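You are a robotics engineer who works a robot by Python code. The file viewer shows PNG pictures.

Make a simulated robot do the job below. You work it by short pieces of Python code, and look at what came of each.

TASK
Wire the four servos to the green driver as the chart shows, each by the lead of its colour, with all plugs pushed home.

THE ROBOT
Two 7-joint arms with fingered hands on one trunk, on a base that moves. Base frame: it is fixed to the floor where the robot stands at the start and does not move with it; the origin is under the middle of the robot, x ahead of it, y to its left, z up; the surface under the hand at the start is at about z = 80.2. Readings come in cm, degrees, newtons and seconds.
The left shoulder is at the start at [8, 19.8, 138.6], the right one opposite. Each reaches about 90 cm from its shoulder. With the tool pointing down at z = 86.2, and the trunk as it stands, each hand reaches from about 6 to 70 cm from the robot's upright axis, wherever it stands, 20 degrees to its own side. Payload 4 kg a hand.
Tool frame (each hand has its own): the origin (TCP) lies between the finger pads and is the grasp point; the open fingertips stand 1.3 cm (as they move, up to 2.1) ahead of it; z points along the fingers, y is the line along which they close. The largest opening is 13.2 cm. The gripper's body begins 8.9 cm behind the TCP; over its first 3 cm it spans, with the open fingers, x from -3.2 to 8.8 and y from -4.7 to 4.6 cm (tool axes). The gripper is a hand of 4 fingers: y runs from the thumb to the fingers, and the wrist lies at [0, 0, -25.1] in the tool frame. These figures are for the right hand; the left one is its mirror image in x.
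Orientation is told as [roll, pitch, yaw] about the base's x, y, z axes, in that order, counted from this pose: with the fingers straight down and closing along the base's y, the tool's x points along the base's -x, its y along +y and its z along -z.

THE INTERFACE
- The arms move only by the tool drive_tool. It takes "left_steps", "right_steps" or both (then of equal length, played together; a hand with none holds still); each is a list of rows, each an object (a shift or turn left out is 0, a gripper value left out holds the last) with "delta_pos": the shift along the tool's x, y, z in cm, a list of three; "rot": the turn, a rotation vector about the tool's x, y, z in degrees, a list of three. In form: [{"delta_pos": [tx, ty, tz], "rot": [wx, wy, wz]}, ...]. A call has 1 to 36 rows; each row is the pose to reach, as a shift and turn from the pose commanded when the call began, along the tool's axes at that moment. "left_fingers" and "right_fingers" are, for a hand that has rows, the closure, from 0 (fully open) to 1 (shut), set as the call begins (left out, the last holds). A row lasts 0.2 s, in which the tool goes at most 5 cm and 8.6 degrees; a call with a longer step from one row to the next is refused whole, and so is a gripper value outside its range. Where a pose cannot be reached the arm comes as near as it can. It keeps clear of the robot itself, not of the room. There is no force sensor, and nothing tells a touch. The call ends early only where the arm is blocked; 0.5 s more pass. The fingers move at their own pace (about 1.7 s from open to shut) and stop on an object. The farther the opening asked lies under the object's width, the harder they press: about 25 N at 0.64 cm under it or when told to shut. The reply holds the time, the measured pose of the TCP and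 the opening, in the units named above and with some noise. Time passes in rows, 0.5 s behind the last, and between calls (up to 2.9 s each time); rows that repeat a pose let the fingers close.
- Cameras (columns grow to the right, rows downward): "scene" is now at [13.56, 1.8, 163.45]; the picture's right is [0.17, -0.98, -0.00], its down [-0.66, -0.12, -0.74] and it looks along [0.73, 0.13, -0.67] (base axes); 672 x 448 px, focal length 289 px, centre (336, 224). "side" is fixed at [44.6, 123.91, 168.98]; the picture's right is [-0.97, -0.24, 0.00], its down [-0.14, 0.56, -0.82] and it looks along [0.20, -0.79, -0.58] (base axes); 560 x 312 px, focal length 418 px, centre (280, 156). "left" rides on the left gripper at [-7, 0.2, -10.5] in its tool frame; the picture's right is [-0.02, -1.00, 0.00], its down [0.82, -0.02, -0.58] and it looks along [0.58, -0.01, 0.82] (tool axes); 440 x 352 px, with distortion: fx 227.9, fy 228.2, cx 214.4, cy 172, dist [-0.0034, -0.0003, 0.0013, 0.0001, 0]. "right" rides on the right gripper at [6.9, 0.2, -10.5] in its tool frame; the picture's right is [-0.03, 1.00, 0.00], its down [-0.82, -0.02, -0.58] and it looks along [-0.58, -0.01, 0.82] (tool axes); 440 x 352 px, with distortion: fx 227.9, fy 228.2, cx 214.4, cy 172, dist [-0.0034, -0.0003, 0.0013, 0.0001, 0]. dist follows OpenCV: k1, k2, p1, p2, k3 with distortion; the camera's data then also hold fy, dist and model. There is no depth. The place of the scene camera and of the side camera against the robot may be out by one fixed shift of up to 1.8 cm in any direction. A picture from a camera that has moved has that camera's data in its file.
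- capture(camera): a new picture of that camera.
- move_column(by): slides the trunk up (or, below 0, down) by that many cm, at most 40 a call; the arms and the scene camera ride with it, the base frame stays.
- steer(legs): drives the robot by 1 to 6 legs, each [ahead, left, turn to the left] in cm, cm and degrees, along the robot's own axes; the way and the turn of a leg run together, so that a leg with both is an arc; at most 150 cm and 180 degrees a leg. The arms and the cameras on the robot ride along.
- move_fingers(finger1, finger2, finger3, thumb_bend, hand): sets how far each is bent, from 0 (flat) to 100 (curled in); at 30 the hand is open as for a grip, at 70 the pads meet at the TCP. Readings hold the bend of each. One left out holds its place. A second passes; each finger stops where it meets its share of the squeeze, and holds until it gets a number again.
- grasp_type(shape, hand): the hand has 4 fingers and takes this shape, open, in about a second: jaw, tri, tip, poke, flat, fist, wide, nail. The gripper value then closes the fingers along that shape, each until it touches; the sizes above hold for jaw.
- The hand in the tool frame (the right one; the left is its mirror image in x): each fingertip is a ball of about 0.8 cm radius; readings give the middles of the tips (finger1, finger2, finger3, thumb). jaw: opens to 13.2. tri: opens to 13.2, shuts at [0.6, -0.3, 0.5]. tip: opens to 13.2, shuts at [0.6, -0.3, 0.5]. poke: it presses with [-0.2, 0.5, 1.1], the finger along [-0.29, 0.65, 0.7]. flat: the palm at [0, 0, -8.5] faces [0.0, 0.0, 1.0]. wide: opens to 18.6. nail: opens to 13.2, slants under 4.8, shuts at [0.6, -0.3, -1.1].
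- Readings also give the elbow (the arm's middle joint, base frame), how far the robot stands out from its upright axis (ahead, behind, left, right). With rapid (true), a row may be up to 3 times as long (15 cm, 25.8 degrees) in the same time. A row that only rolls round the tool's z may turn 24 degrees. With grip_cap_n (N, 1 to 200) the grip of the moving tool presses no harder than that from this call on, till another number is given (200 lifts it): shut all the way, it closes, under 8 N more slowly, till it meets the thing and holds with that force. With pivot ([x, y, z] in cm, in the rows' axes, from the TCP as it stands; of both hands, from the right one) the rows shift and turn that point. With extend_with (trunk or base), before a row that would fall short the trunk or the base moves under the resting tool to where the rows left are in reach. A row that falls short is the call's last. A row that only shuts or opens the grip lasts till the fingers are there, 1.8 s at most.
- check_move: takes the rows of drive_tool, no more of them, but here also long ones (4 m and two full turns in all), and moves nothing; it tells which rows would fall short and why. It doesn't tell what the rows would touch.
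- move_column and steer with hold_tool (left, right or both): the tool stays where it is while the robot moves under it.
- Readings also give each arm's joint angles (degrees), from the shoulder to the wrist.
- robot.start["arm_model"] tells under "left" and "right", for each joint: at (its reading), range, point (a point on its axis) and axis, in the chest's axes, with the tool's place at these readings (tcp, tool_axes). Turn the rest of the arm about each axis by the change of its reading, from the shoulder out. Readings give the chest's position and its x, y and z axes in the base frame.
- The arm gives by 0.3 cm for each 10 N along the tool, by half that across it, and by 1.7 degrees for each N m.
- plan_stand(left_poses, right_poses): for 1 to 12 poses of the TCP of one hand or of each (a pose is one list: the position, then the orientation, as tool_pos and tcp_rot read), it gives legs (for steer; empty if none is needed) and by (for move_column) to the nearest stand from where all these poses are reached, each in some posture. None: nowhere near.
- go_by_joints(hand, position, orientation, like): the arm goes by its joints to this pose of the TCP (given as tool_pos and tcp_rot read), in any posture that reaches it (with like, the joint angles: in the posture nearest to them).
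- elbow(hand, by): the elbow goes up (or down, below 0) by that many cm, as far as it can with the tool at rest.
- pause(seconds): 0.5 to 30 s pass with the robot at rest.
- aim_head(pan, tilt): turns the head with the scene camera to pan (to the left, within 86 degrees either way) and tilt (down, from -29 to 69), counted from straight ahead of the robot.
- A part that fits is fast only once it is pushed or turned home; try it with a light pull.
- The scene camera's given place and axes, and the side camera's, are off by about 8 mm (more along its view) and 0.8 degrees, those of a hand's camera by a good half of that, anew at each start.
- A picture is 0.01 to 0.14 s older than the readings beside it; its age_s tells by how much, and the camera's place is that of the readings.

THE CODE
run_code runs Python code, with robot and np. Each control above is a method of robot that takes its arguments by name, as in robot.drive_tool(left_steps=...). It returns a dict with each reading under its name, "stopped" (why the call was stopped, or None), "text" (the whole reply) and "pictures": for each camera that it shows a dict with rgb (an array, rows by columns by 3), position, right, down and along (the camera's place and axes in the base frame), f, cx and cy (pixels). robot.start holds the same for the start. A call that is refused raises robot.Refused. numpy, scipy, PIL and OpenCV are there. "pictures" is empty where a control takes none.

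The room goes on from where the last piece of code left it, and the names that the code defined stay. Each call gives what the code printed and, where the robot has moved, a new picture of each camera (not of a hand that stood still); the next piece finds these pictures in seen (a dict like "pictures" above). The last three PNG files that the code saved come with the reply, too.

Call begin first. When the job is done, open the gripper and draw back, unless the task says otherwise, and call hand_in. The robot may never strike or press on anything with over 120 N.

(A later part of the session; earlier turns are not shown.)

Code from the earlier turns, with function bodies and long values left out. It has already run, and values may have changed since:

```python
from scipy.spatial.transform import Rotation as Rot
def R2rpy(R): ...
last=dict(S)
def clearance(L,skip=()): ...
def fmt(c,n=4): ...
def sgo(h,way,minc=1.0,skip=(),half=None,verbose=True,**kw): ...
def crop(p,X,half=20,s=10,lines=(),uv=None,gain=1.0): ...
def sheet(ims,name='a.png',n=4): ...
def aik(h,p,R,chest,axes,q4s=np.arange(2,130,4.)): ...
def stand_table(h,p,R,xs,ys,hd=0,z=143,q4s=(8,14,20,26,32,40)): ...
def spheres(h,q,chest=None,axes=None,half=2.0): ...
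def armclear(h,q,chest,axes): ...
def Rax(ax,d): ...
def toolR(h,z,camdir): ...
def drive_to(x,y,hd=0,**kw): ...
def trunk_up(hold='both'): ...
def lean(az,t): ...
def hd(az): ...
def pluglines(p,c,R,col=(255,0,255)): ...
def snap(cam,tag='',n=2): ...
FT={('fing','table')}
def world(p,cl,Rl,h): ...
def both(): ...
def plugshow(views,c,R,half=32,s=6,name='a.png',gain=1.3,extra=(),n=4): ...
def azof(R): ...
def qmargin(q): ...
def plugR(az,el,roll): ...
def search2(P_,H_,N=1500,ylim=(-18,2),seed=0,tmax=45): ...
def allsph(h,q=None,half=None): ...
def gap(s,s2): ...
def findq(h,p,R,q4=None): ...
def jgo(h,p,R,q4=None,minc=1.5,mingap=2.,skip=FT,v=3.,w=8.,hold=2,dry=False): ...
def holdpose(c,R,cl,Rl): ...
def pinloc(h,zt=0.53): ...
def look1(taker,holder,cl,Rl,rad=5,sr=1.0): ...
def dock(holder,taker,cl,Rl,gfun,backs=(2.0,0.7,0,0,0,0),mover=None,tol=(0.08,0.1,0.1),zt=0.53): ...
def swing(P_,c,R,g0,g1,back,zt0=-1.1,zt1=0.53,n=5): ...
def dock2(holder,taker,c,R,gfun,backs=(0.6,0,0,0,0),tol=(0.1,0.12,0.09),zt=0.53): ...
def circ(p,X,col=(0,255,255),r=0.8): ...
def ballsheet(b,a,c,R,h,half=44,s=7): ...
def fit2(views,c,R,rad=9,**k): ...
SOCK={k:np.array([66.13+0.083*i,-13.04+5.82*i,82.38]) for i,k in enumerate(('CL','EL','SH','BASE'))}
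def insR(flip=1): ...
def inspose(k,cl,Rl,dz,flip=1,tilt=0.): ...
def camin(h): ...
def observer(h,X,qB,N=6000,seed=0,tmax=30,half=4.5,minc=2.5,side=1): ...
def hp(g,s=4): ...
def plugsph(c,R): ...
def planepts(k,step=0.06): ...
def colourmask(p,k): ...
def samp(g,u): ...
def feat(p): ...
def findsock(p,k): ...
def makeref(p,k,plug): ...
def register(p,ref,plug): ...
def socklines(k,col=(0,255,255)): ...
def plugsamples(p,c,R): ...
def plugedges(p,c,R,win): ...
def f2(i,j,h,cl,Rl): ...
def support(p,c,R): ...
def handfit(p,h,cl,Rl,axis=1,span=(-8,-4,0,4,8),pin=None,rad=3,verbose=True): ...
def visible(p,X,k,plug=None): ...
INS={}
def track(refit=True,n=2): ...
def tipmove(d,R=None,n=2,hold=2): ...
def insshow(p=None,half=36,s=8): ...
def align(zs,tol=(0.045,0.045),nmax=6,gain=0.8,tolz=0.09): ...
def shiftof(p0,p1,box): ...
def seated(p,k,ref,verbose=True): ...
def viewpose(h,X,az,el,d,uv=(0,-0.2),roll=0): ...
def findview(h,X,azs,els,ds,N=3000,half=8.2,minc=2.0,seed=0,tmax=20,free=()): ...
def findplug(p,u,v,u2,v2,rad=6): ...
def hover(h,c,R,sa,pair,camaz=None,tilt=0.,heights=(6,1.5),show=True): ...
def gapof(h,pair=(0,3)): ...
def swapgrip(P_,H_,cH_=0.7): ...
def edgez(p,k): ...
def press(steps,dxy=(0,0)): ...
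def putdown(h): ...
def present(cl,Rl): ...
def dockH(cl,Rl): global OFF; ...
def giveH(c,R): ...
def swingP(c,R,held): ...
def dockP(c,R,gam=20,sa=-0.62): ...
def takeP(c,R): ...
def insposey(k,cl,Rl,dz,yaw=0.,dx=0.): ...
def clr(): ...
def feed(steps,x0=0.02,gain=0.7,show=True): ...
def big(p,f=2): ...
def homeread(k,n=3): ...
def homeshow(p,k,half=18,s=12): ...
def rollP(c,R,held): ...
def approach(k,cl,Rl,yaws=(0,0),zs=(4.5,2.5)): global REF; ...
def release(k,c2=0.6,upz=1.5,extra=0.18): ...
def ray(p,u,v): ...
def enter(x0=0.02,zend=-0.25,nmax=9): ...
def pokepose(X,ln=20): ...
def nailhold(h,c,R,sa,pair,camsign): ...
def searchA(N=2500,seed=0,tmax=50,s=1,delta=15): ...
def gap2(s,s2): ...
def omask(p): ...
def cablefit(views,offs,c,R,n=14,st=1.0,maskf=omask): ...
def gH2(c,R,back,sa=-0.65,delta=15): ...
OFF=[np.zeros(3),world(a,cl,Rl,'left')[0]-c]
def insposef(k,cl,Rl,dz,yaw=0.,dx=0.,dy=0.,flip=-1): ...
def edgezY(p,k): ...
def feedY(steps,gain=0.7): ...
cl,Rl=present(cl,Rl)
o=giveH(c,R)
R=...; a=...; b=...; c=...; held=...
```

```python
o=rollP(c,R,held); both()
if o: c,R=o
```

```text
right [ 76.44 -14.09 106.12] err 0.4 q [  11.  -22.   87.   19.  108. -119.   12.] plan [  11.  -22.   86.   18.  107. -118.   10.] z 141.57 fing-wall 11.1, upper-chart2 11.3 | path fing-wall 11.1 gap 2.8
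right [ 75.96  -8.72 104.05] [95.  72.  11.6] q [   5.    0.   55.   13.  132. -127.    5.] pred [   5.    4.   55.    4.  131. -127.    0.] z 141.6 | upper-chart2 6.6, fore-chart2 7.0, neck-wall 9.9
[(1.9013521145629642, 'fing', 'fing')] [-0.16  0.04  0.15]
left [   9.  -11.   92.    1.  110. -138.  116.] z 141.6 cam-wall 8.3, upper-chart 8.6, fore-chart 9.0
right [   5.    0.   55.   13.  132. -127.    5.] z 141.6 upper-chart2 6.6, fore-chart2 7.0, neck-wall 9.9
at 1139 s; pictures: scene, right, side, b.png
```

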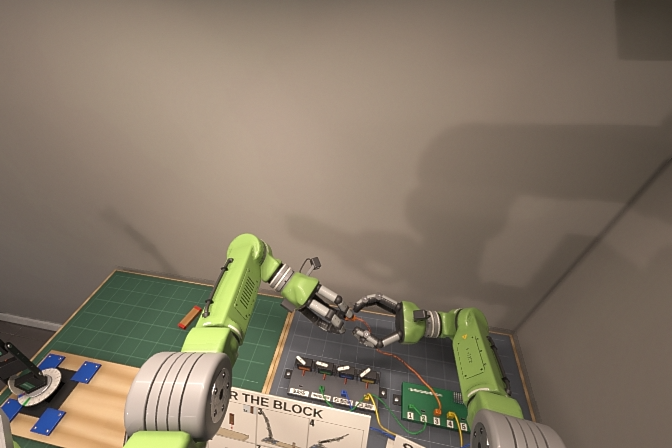

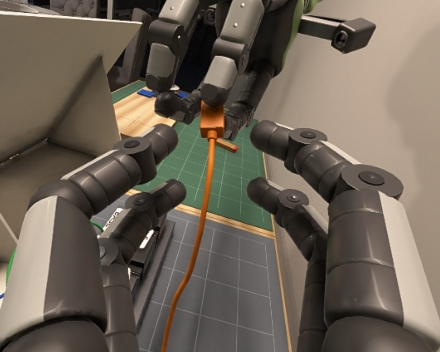

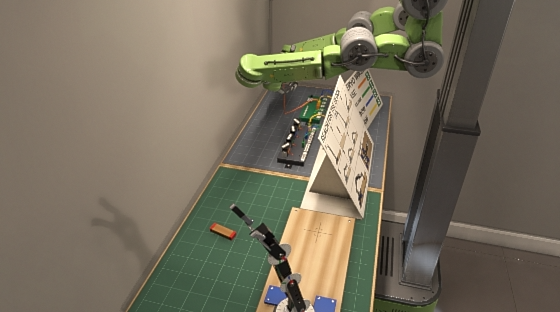

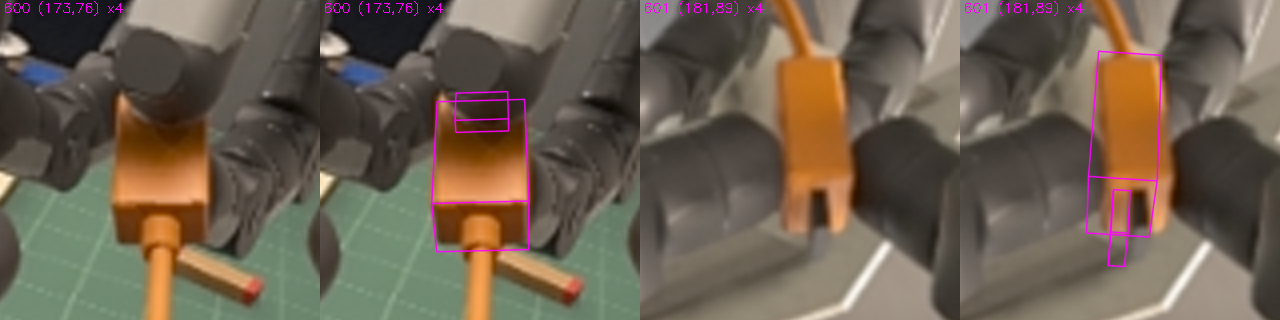

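```python
def multifit(b,a,c,R,grid=((0,0),(0,-6),(0,6),(0,-12),(0,12),(6,-6),(-6,-6),(6,6),(-6,6)),so=0.12):
    global OFF
    res=[]
    for ro,pi in grid:
        ci,Ri=fit2([b,a],c,R@Rax('x',ro)@Rax('y',pi),rad=8,verbose=False,so=so)
        s=support(b,ci,Ri)+support(a,ci+OFF[1],Ri); res.append((s,ci,Ri,list(OFF)))
        print(ro,pi,round(s,2),ci,Rot.from_matrix(R.T@Ri).as_rotvec(degrees=True).round(1),OFF[1])
    s,c,R,OFF=max(res,key=lambda r:r[0]); plugshow([b,a],c,R,half=36,s=6); return c,R
b=snap('right','',2); a=snap('left','',2); c,R=multifit(b,a,c,R); print(R.round(2), last['left_fingertips']); sheet([big(b),big(a)],'b.png')
```

```text
0 0 12.49 [ 75.02  -6.73 106.2 ] [-2.2 -0.3  0.3] [0.03 0.03 0.19]
0 -6 13.53 [ 74.99  -6.74 106.32] [-0.7 -6.3 -1.4] [-0.09 -0.09  0.1 ]
0 6 12.43 [ 74.99  -6.73 106.17] [4.1 1.4 0.6] [-0.   -0.17  0.16]
0 -12 13.64 [ 74.99  -6.73 106.32] [-0.5 -6.3 -1.4] [-0.08 -0.09  0.11]
0 12 10.74 [ 75.01  -6.67 106.14] [1.4 7.8 0.4] [-0.01 -0.04  0.14]
6 -6 13.57 [ 74.99  -6.74 106.32] [-0.4 -6.2 -1.4] [-0.1 -0.1  0.1]
-6 -6 13.52 [ 74.99  -6.74 106.32] [-0.6 -6.3 -1.5] [-0.08 -0.09  0.1 ]
6 6 12.53 [ 74.99  -6.71 106.17] [4.2 1.4 0.6] [-0.02 -0.12  0.19]
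-6 6 12.47 [ 75.02  -6.75 106.2 ] [-2.2 -0.1  0.3] [ 0.04 -0.    0.18]
[[-0.2  -0.95 -0.24]
 [ 0.89 -0.07 -0.46]
 [ 0.42 -0.31  0.86]] [[-1.81, 1.08, 0.61], [1.88, 0.96, 0.44], [1.83, -0.92, 0.55], [-1.78, -1.14, 0.61]]
at 1139 s; pictures: a.png, b.png
```

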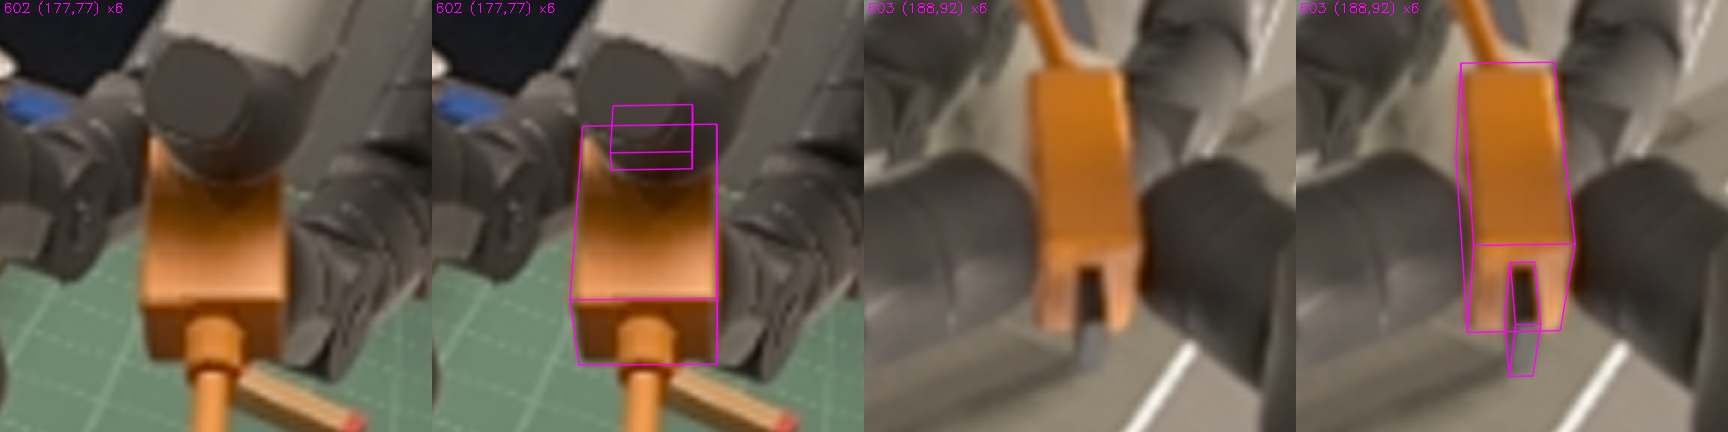

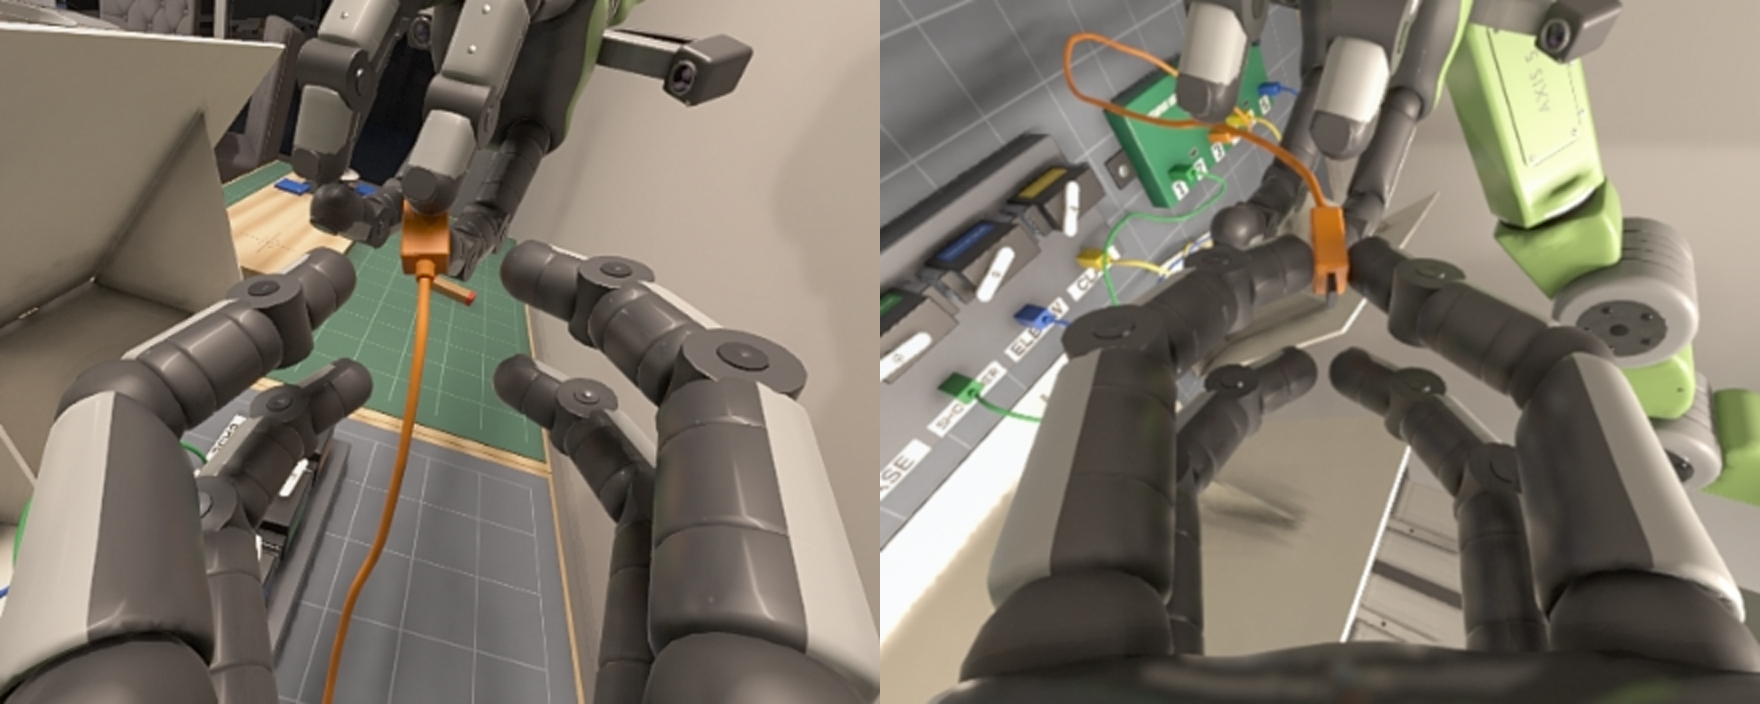

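```python
c,R=dockP(c,R); print(last['left_fingertips']); both()
```

```text
back 0.6 pinch [-1.29 -0.07  0.07] held [-2.05 -0.06  1.21] off [ 0.02 -0.07 -0.02]
 back 0 pinch [-0.56  0.    0.01] held [-2.02 -0.06  1.29] off [-0.03 -0.04  0.15]
[[-1.81, 1.08, 0.61], [1.88, 0.96, 0.44], [1.83, -0.92, 0.55], [-1.78, -1.14, 0.61]]
left [   9.  -11.   93.    1.  111. -139.  118.] z 140.86 cam-wall 8.1, upper-chart 8.3, fore-chart 8.7
right [   4.   -1.   54.   15.  136. -126.    4.] z 140.86 upper-chart2 5.2, fore-chart2 5.6, neck-wall 10.3
at 1142 s; pictures: scene, right, side, a.png
```

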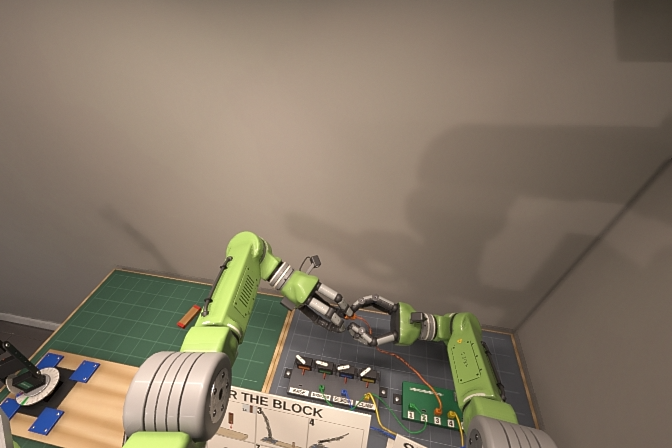

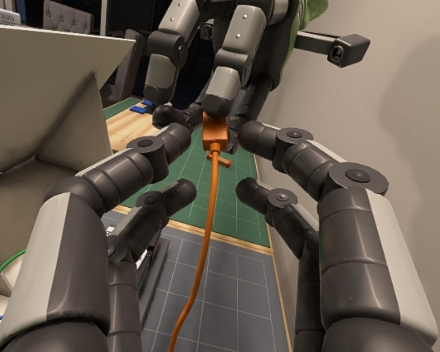

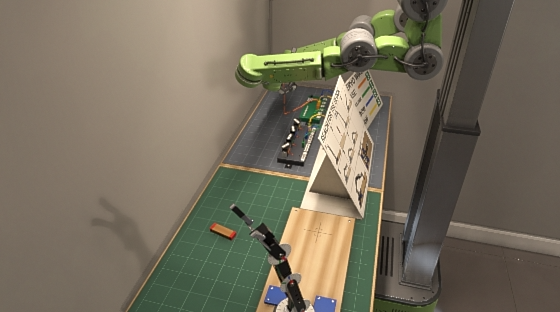

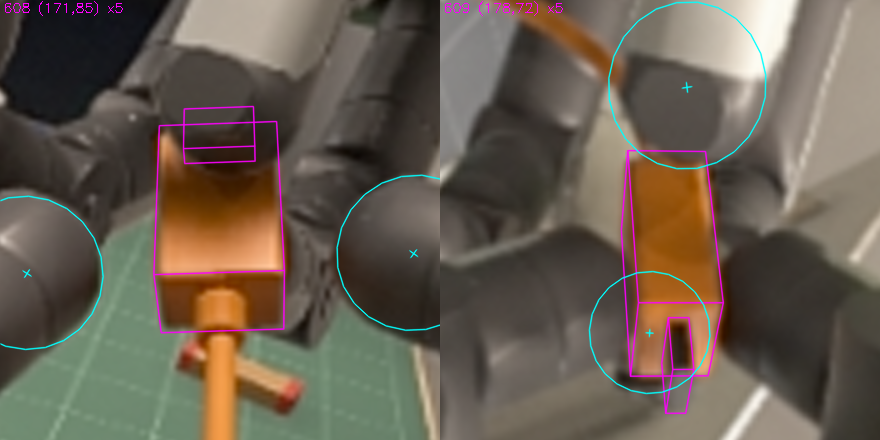

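```python
o=takeP(c,R)
if o: cl,Rl=o; trunk_up(); both(); b=snap('right','',3); cl2,Rl2=handfit(b,'right',cl,Rl); plugshow([b],*world(b,cl2,Rl2,'right'),half=36,s=7)
```

```text
[[1.78, 1.22, 0.58], [-1.79, 0.53, 0.12], [-1.72, -0.59, 0.19], [1.85, -1.09, 0.5]]
two views: gamma 19.4 [1.87 0.08 1.11] pinch [-0.57  0.02  0.12]
grip: gamma 18.6 yaw 0.1 roll -1.6 pinch [-0.57  0.02  0.12] support 8.26
left [ 79.78  11.93 109.88] err 0.3 q [  19.  -26.   84.   60.   78. -133.   81.] plan [  19.  -26.   87.   57.   76. -131.   80.] z 140.85 fing-wall 9.0, upper-chart 9.4 | path fing-wall 8.7 gap 6.0
left [  19.  -27.   84.   60.   75. -129.   78.] z 142.37 fing-wall 8.8, upper-chart 10.1, fore-chart 10.5
right [   4.    2.   51.   11.  136. -126.    1.] z 142.37 upper-chart2 6.4, fore-chart2 6.8, neck-wall 10.4
grip: gamma 18.8 yaw -1.5 roll -0.7 pinch [-0.57  0.05  0.12] support 9.17
at 1150 s; pictures: scene, right, left, side, b.png, a.png
```

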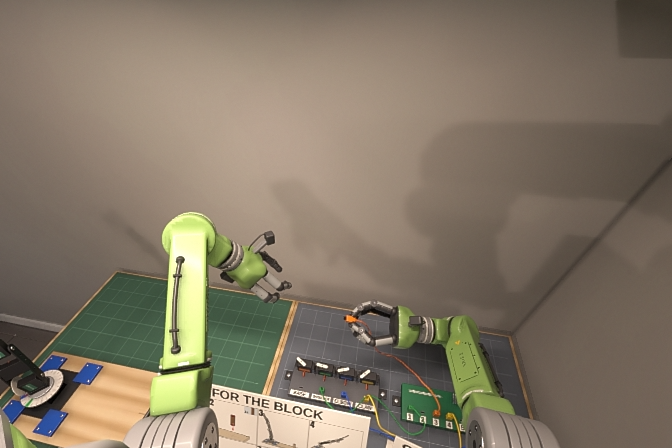

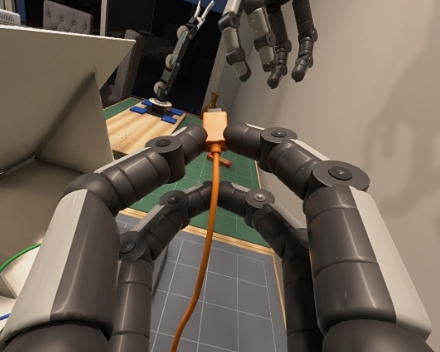

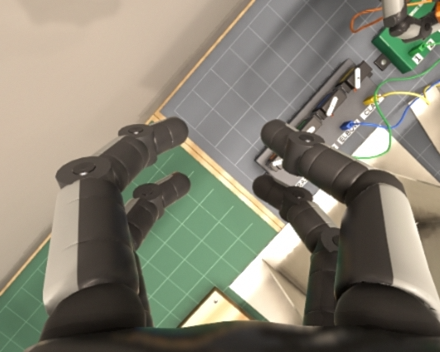

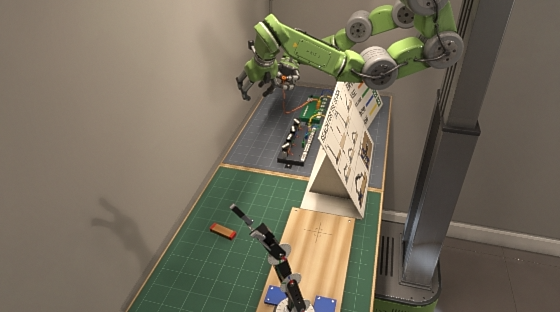

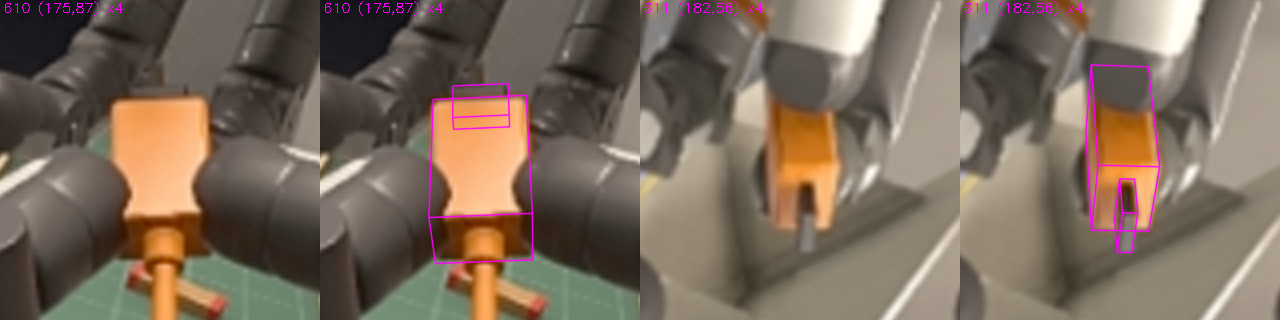

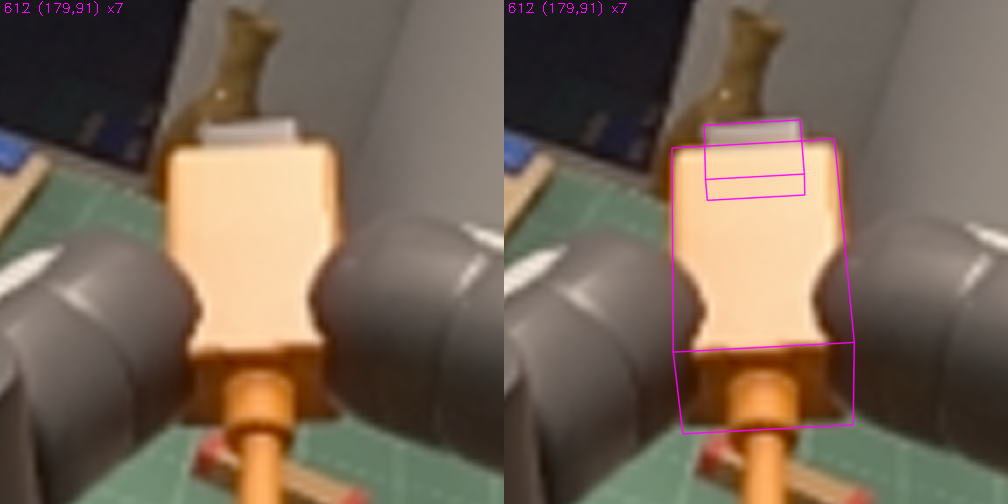

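```python
cl,Rl=handfit(b,'right',cl,Rl)
jgo('left',[80,26,113],toolR('left',lean(120,30),hd(-60)),q4=30)
jgo('right',[76,-12,103],toolR('right',lean(-20,14),hd(10)),v=2,w=7); trunk_up(); both()
p_,R_=insposey('BASE',cl,Rl,-0.7); print(p_,R2rpy(R_))
stand_table('right',p_,R_,[22,23,24,25,26,28],[-6,-9,-12,-15,-18])
for bx,by in ((24.3,-9),(24.3,-12),(24.3,-15)):
  for dz,yaw,dy in ((15,25,-10),(12,25,-4),(8,14,0),(4.5,8,0),(2.5,3,0),(1,0,0),(-0.7,0,0)):
    p_,R_=insposey('BASE',cl,Rl,dz,yaw); p_=p_+[0,dy,0]
    print((bx,by),dz,yaw,[q.round().astype(int).tolist() for q in aik('right',p_,R_,np.array([bx+.4,by,143]),np.eye(3),(10,25,40,55)) if q[2]>0 and q[5]<0])
b=snap('right','',2); sheet([big(b)],'b.png')
```

```text
grip: gamma 18.8 yaw -1.5 roll -0.7 pinch [-0.57  0.05  0.12] support 9.17
left [ 80.18  25.87 113.12] err 0.3 q [  36.   -2.   83.   31.   92. -147.   66.] plan [  36.   -2.   84.   30.   91. -146.   65.] z 142.35 fing-wall 8.3, cam-wall 10.9 | path fing-wall 7.8 gap 17.4
right [ 76.05 -11.78 102.95] err 0.2 q [ -20.    3.   90.    1.   58. -133.  150.] plan [ -19.    1.   80.   18.   64. -141.  155.] z 140.78 cam-wall 5.7, neck-wall 7.1 | path cam-wall 5.5 gap 26.1
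left [  36.   -2.   85.   29.   91. -146.   65.] z 141.98 fing-wall 8.5, cam-wall 11.1, body-wall 11.1
right [ -20.    3.   89.    1.   56. -131.  148.] z 141.98 cam-wall 5.8, neck-wall 7.2, fore-wall 8.0
[64.97  4.59 85.12] [  1.54 -18.78 178.  ]
   x: [22, 23, 24, 25, 26, 28]
  -6  3.8/ 1.3  3.5/ 0.3  3.4/-0.0  3.2/-0.3  3.2/-0.5  3.1/-0.8
  -9  5.1/ 3.6  4.5/ 2.5  4.1/ 1.5  3.9/ 0.4  3.8/ 0.1  3.5/-0.4
 -12     -         -         -      5.1/ 3.0  4.7/ 1.9  4.2/ 0.5
 -15     -         -         -         -         -      5.6/ 3.2
 -18     -         -         -         -         -         -    
(24.3, -9) 15 25 [[-34, 0, 82, 10, 58, -143, 157], [-34, 0, 72, 25, 69, -156, 168]]
(24.3, -9) 12 25 [[-39, 13, 64, 10, 54, -134, 156], [-39, 13, 55, 25, 62, -145, 165]]
(24.3, -9) 8 14 [[-41, 24, 47, 10, 50, -122, 161], [-41, 24, 38, 25, 56, -131, 167]]
(24.3, -9) 4.5 8 [[-41, 27, 40, 10, 47, -114, 161], [-41, 26, 31, 25, 51, -122, 166], [-41, 30, 17, 40, 56, -129, 172]]
(24.3, -9) 2.5 3 [[-40, 28, 35, 10, 45, -109, 162], [-40, 28, 26, 25, 50, -117, 167], [-40, 32, 12, 40, 53, -123, 172]]
(24.3, -9) 1 0 [[-40, 30, 31, 10, 44, -105, 162], [-40, 30, 22, 25, 48, -113, 167], [-40, 34, 7, 40, 51, -119, 171]]
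(24.3, -9) -0.7 0 [[-40, 34, 24, 10, 43, -101, 160], [-40, 34, 15, 25, 46, -108, 165]]
(24.3, -12) 15 25 [[-37, 6, 75, 10, 59, -142, 160], [-37, 6, 66, 25, 69, -155, 170]]
(24.3, -12) 12 25 [[-42, 20, 56, 10, 54, -133, 158], [-42, 20, 47, 25, 61, -143, 166]]
(24.3, -12) 8 14 [[-44, 33, 37, 10, 49, -119, 162], [-44, 33, 27, 25, 54, -128, 167]]
(24.3, -12) 4.5 8 [[-43, 37, 28, 10, 46, -111, 161], [-43, 36, 19, 25, 50, -118, 166], [-43, 41, 3, 40, 54, -125, 171]]
(24.3, -12) 2.5 3 [[-42, 39, 22, 10, 44, -105, 162], [-42, 39, 13, 25, 48, -113, 167]]
(24.3, -12) 1 0 [[-42, 43, 16, 10, 43, -101, 162], [-42, 42, 7, 25, 47, -108, 167]]
(24.3, -12) -0.7 0 []
(24.3, -15) 15 25 [[-39, 12, 69, 10, 59, -141, 162]]
(24.3, -15) 12 25 [[-44, 28, 47, 10, 53, -130, 159], [-44, 28, 38, 25, 60, -140, 166]]
(24.3, -15) 8 14 [[-46, 45, 22, 10, 47, -115, 161], [-46, 45, 13, 25, 52, -123, 166]]
(24.3, -15) 4.5 8 [[-45, 53, 7, 10, 43, -104, 159]]
(24.3, -15) 2.5 3 []
(24.3, -15) 1 0 []
(24.3, -15) -0.7 0 []
at 1160 s; pictures: scene, right, left, side, b.png
```

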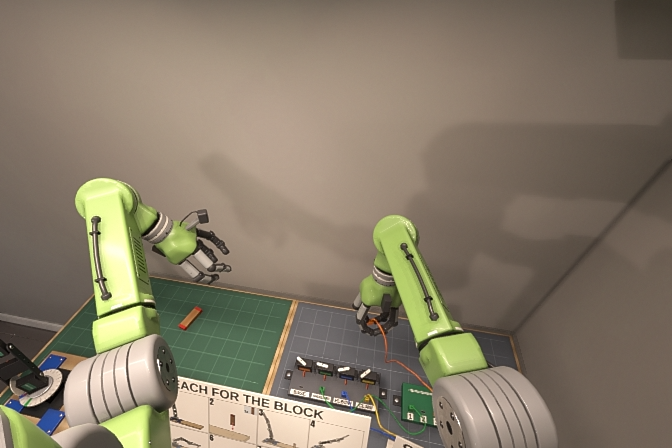

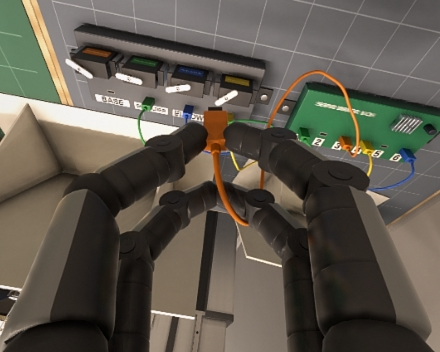

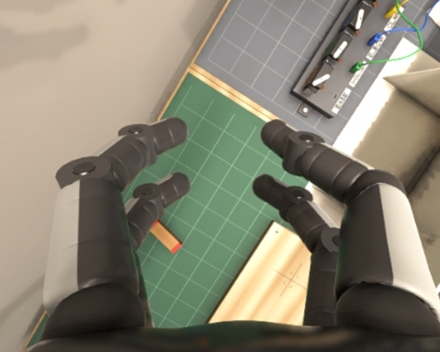

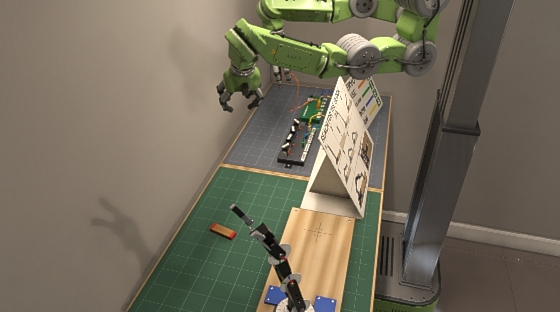

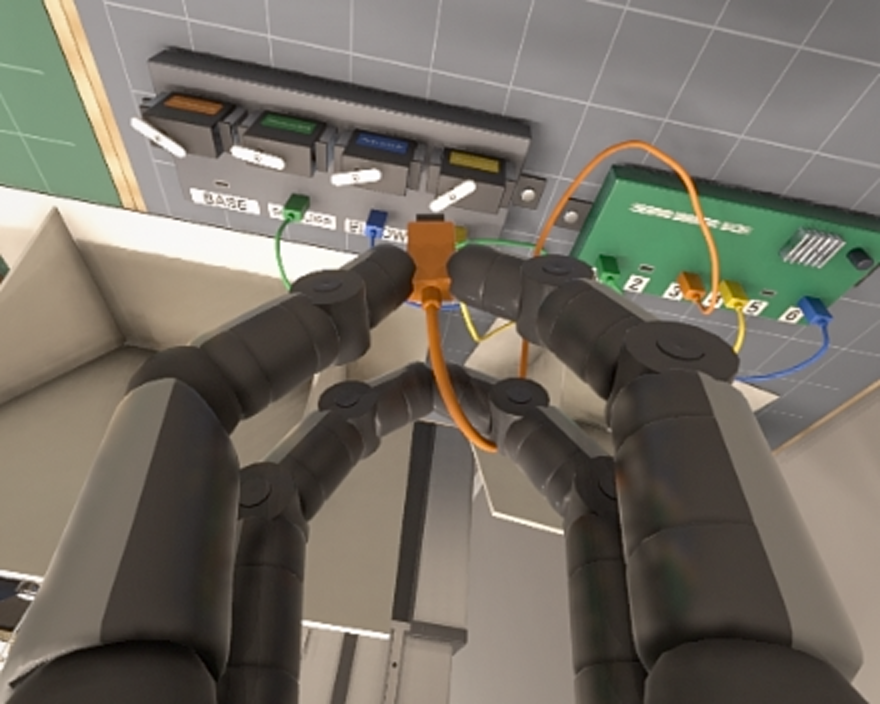

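```python
p_,R_=insposey('BASE',cl,Rl,-1.3)
for z in (143.2,141.5):
  print('chest z',z)
  for by in (-8,-9,-10,-11,-12):
    row=[]
    for bx in (22.5,23.5,24.5,25.5):
        ch=np.array([bx+.4,by,z]); sol=[q for q in aik('right',p_,R_,ch,np.eye(3),(4,12,22)) if q[5]<0 and q[2]>-10]
        row.append(' '.join('%.1f(%d,%d)'%(armclear('right',q,ch,np.eye(3)),q[2],q[3]) for q in sol).ljust(36))
    print(by,'|'.join(row))
print(last['trunk travel left (down, up)'],last['chest position'])
```

```text
chest z 143.2
-8 4.8(11,4) 3.8(11,12) 2.7(5,22)      |4.4(21,4) 3.4(19,12) 2.3(13,22)     |4.1(27,4) 3.2(24,12) 2.0(18,22)     |3.9(32,4) 3.0(29,12) 1.7(23,22)     
-9 4.4(1,12) 3.3(-2,22)                |4.8(14,4) 3.8(13,12) 2.7(7,22)      |4.4(22,4) 3.5(20,12) 2.3(14,22)     |4.2(28,4) 3.2(25,12) 2.0(19,22)     
-10                                     |5.8(-1,4) 6.0(-4,4) 4.4(4,12) 3.3(0,22)|4.9(15,4) 3.9(14,12) 2.7(8,22)      |4.5(23,4) 3.6(21,12) 2.3(15,22)     
-11                                     |                                    |5.6(4,4) 6.5(-9,4) 4.4(6,12) 3.3(1,22)|5.0(16,4) 4.0(15,12) 2.7(9,22)      
-12                                     |                                    |                                    |5.7(6,4) 4.5(7,12) 3.3(2,22)        
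chest z 141.5
-8 3.7(23,4) 2.7(21,12) 1.5(15,22)     |3.4(29,4) 2.4(27,12) 1.2(21,22)     |3.2(35,4) 2.2(31,12) 0.9(25,22)     |3.1(39,4) 2.0(36,12) 0.7(30,22)     
-9 4.1(17,4) 3.1(16,12) 1.9(10,22)     |3.7(25,4) 2.7(22,12) 1.5(16,22)     |3.5(30,4) 2.5(28,12) 1.2(22,22)     |3.3(35,4) 2.2(32,12) 0.9(26,22)     
-10 4.7(8,4) 3.5(9,12) 2.4(3,22)        |4.1(19,4) 3.1(17,12) 1.8(11,22)     |3.8(26,4) 2.7(23,12) 1.4(17,22)     |3.6(31,4) 2.5(28,12) 1.2(22,22)     
-11 3.3(-8,22)                          |4.7(11,4) 3.6(10,12) 2.3(5,22)      |4.2(20,4) 3.1(18,12) 1.8(12,22)     |3.9(26,4) 2.8(24,12) 1.5(18,22)     
-12                                     |4.4(-1,12) 3.2(-5,22)               |4.8(12,4) 3.6(11,12) 2.3(6,22)      |4.3(21,4) 3.1(18,12) 1.8(13,22)     
[-83.9, 0.1] [28.28, -9.95, 141.98]
at 1160 s; pictures: none, as the robot has not moved
```

```python
ok=True
for h in ('left','right'):
    ch=np.array(last['chest position'])+np.array([24.3-28.1,0.5,0]); cc=clearance(spheres(h,last[h+'_joint angles'],ch,np.array(last['chest axes']).T,half=2),FT); print(h,fmt(cc,3))
drive_to(24.2,-9.6); trunk_up(); both()
def shifted(pr,d): return pr[0]+np.array(d,float),pr[1]
w1=shifted(insposey('BASE',cl,Rl,15,22),[3,-11,0]); w2=shifted(insposey('BASE',cl,Rl,12,22),[1.5,-4,0])
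r=sgo('right',[w1,w2],v=1.5,w=5,skip=FT,hold=2); trunk_up(); both()
b=snap('right','',2); handfit(b,'right',cl,Rl); sheet([big(b),big(snap('left','',1))],'b.png')
```

```text
left fing-wall 12.5, fing-chart 13.8, upper-chart 14.9
right cam-wall 9.6, neck-wall 11.0, fore-wall 11.8
base [24.38, -9.49, -0.3] None
left [  36.   -2.   85.   28.   90. -144.   63.] z 142.42 fing-wall 11.9, fing-chart 13.8, cam-wall 14.5
right [ -20.    3.   89.    2.   56. -130.  147.] z 142.42 cam-wall 9.2, neck-wall 10.6, fore-wall 11.4
right [66.53 -0.05 97.85] [   1.2  -18.7 -160. ] q [ -38.   17.   67.    3.   54. -133.  158.] pred [ -39.   19.   63.    3.   52. -130.  156.] z 140.78 | fing-chart 7.5, body-chart 7.6, fing-servo 9.3
left [  36.   -2.   89.   23.   88. -143.   61.] z 141.97 fing-wall 12.2, fing-chart 13.7, cam-wall 14.8
right [ -38.   18.   66.    2.   52. -130.  156.] z 141.97 fing-chart 7.5, body-chart 7.7, fing-servo 9.5
grip: gamma 19.9 yaw -0.5 roll 0.8 pinch [-0.61  0.05  0.08] support 7.92
at 1168 s; pictures: scene, right, left, side, b.png
```

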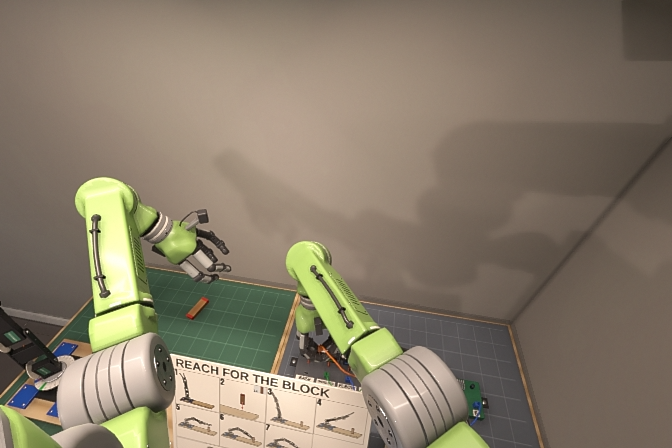

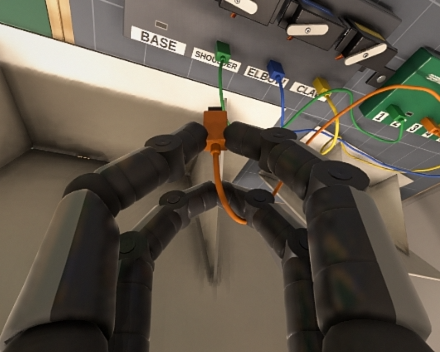

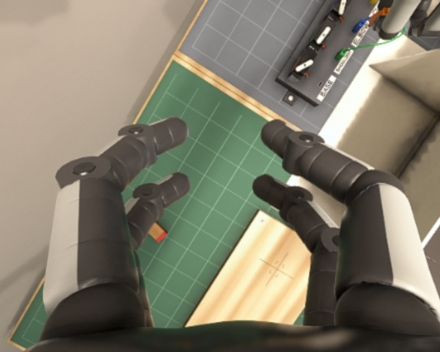

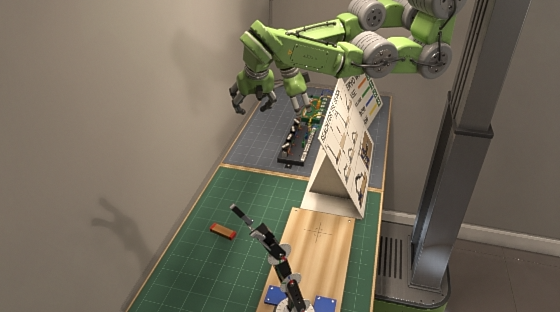

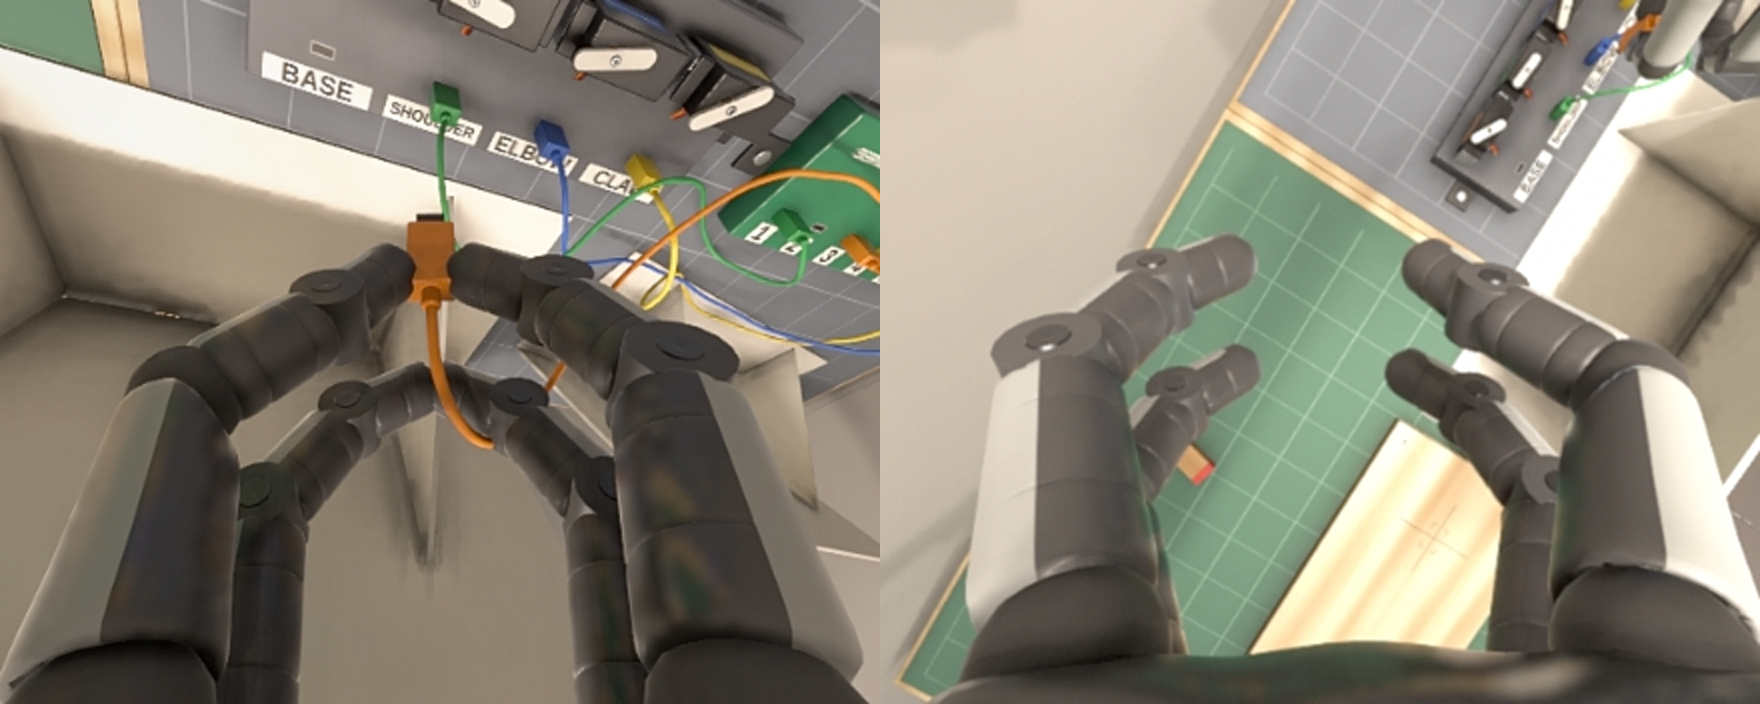

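```python
r=sgo('right',[insposey('BASE',cl,Rl,8,14,0.3)],v=1.2,w=4,skip=FT,hold=2); trunk_up(); clr()
r=sgo('right',[insposey('BASE',cl,Rl,5,8,0.)],v=1.0,w=4,skip=FT,hold=2); trunk_up(); both()
b=snap('right','',3); cl,Rl=handfit(b,'right',cl,Rl); sheet([big(b),crop(b,SOCK['BASE']+[0,0,1.5],50,7,[socklines('BASE'),pluglines(b,*world(b,cl,Rl,'right'))],gain=1.4)],'b.png')
```

```text
right [65.21  4.22 93.68] [   1.8  -18.9 -167.8] q [ -42.   25.   52.    6.   52. -125.  163.] pred [ -42.   27.   49.    4.   49. -120.  160.] z 140.34 | fing-servo 6.0, body-chart 6.2, upper-chart 7.5
  q [ -42.   26.   50.    4.   49. -121.  160.] fing-servo 6.0, body-chart 6.3, upper-chart 8.4
right [65.05  4.29 90.7 ] [   1.5  -18.6 -174.1] q [ -41.   25.   47.    8.   49. -118.  164.] pred [ -41.   27.   45.    6.   47. -115.  162.] z 140.86 | fing-servo 3.8, upper-chart 5.8, fore-chart 6.0
left [  36.   -3.   95.   14.   83. -137.   55.] z 142.17 fing-wall 12.0, fing-chart 13.8, cam-wall 14.7
right [ -41.   26.   45.    6.   47. -114.  162.] z 142.17 fing-servo 3.8, fore-chart 6.7, upper-chart 6.8
grip: gamma 20.1 yaw -0.5 roll 0.9 pinch [-0.61  0.05  0.09] support 7.52
at 1174 s; pictures: scene, right, side, b.png
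```

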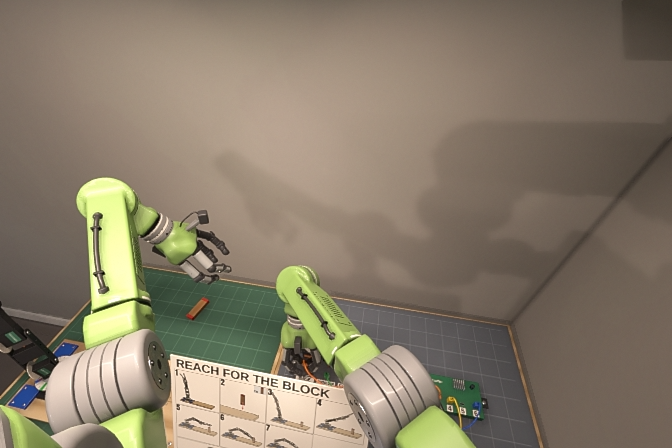

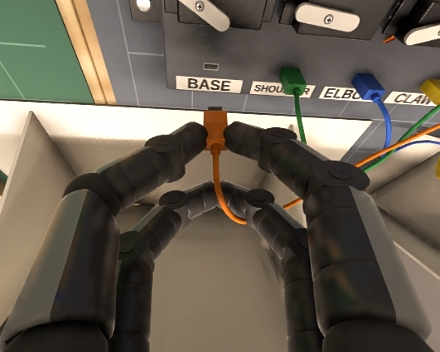

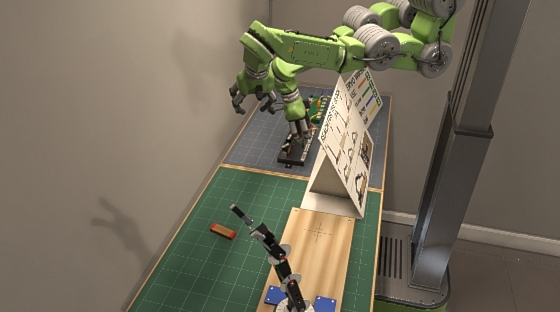

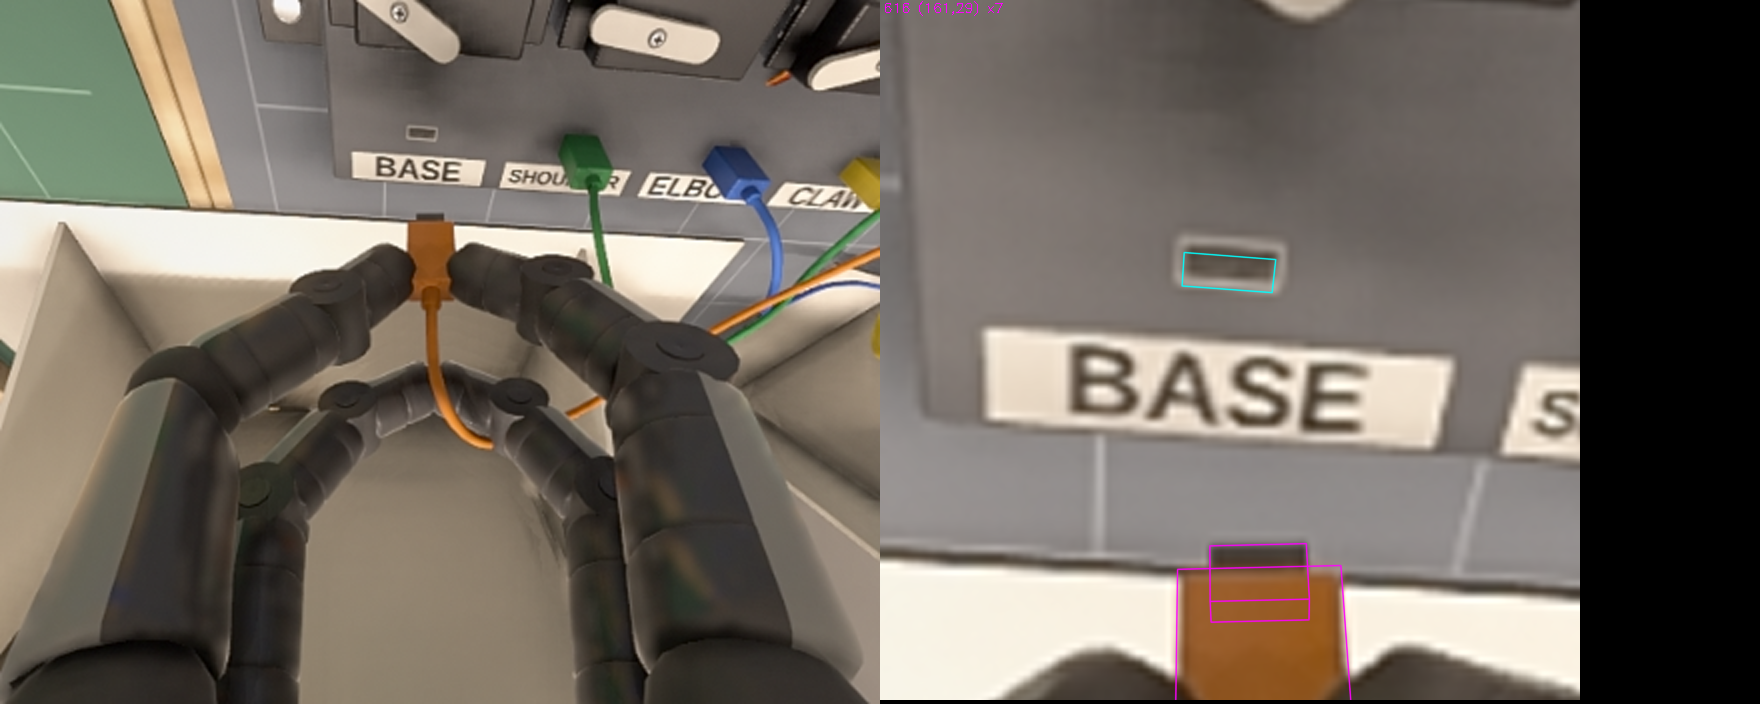

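```python
cl,Rl=approach('BASE',cl,Rl,yaws=(7,3)); sheet([big(INS['p'])],'b.png')
```

```text
right [64.81  4.46 90.41] [   0.6  -19.8 -173.3] q [ -41.   28.   43.    6.   48. -114.  161.] pred [ -41.   29.   41.    6.   48. -113.  160.] z 141.96 | fing-servo 3.7, upper-chart 6.4, fore-chart 6.4
grip: gamma 20.1 yaw -0.5 roll 1.3 pinch [-0.61  0.04  0.08] support 7.63
slot offset [-0.03 -0.01  0.  ] contrast 32.7 ref points 3014
tip [0.05 0.09 4.62] sight [-3.73 -0.41] tilt x,y [ 0.3 -0.1] yaw 6.3 reg 1.00 [ 0.03  0.01 -0.  ] z 141.96
grip: gamma 19.5 yaw -0.4 roll 2.3 pinch [-0.62  0.04  0.08] support 7.61
slot offset [-0.09  0.03  0.  ] contrast 36.6 ref points 2848
tip [-0.08 -0.03  2.42] sight [-2.12 -0.17] tilt x,y [-0.8 -0.1] yaw 2.0 reg 1.00 [ 0.09 -0.03 -0.  ] z 141.13
tip [ 0.04 -0.04  1.17] sight [-0.91 -0.08] tilt x,y [-0.  -0.1] yaw 0.2 reg 0.98 [0.04 0.12 0.14] z 140.61
tip [-0.06 -0.01  0.52] sight [-0.48 -0.03] tilt x,y [ 0.1 -0.1] yaw 0.3 reg 0.97 [0.06 0.07 0.18] z 140.61
  q [ -40.   28.   35.   14.   48. -112.  164.] fing-servo 2.2, upper-chart 2.7, fore-chart 2.8
at 1178 s; pictures: scene, right, side, d.png, b.png
```

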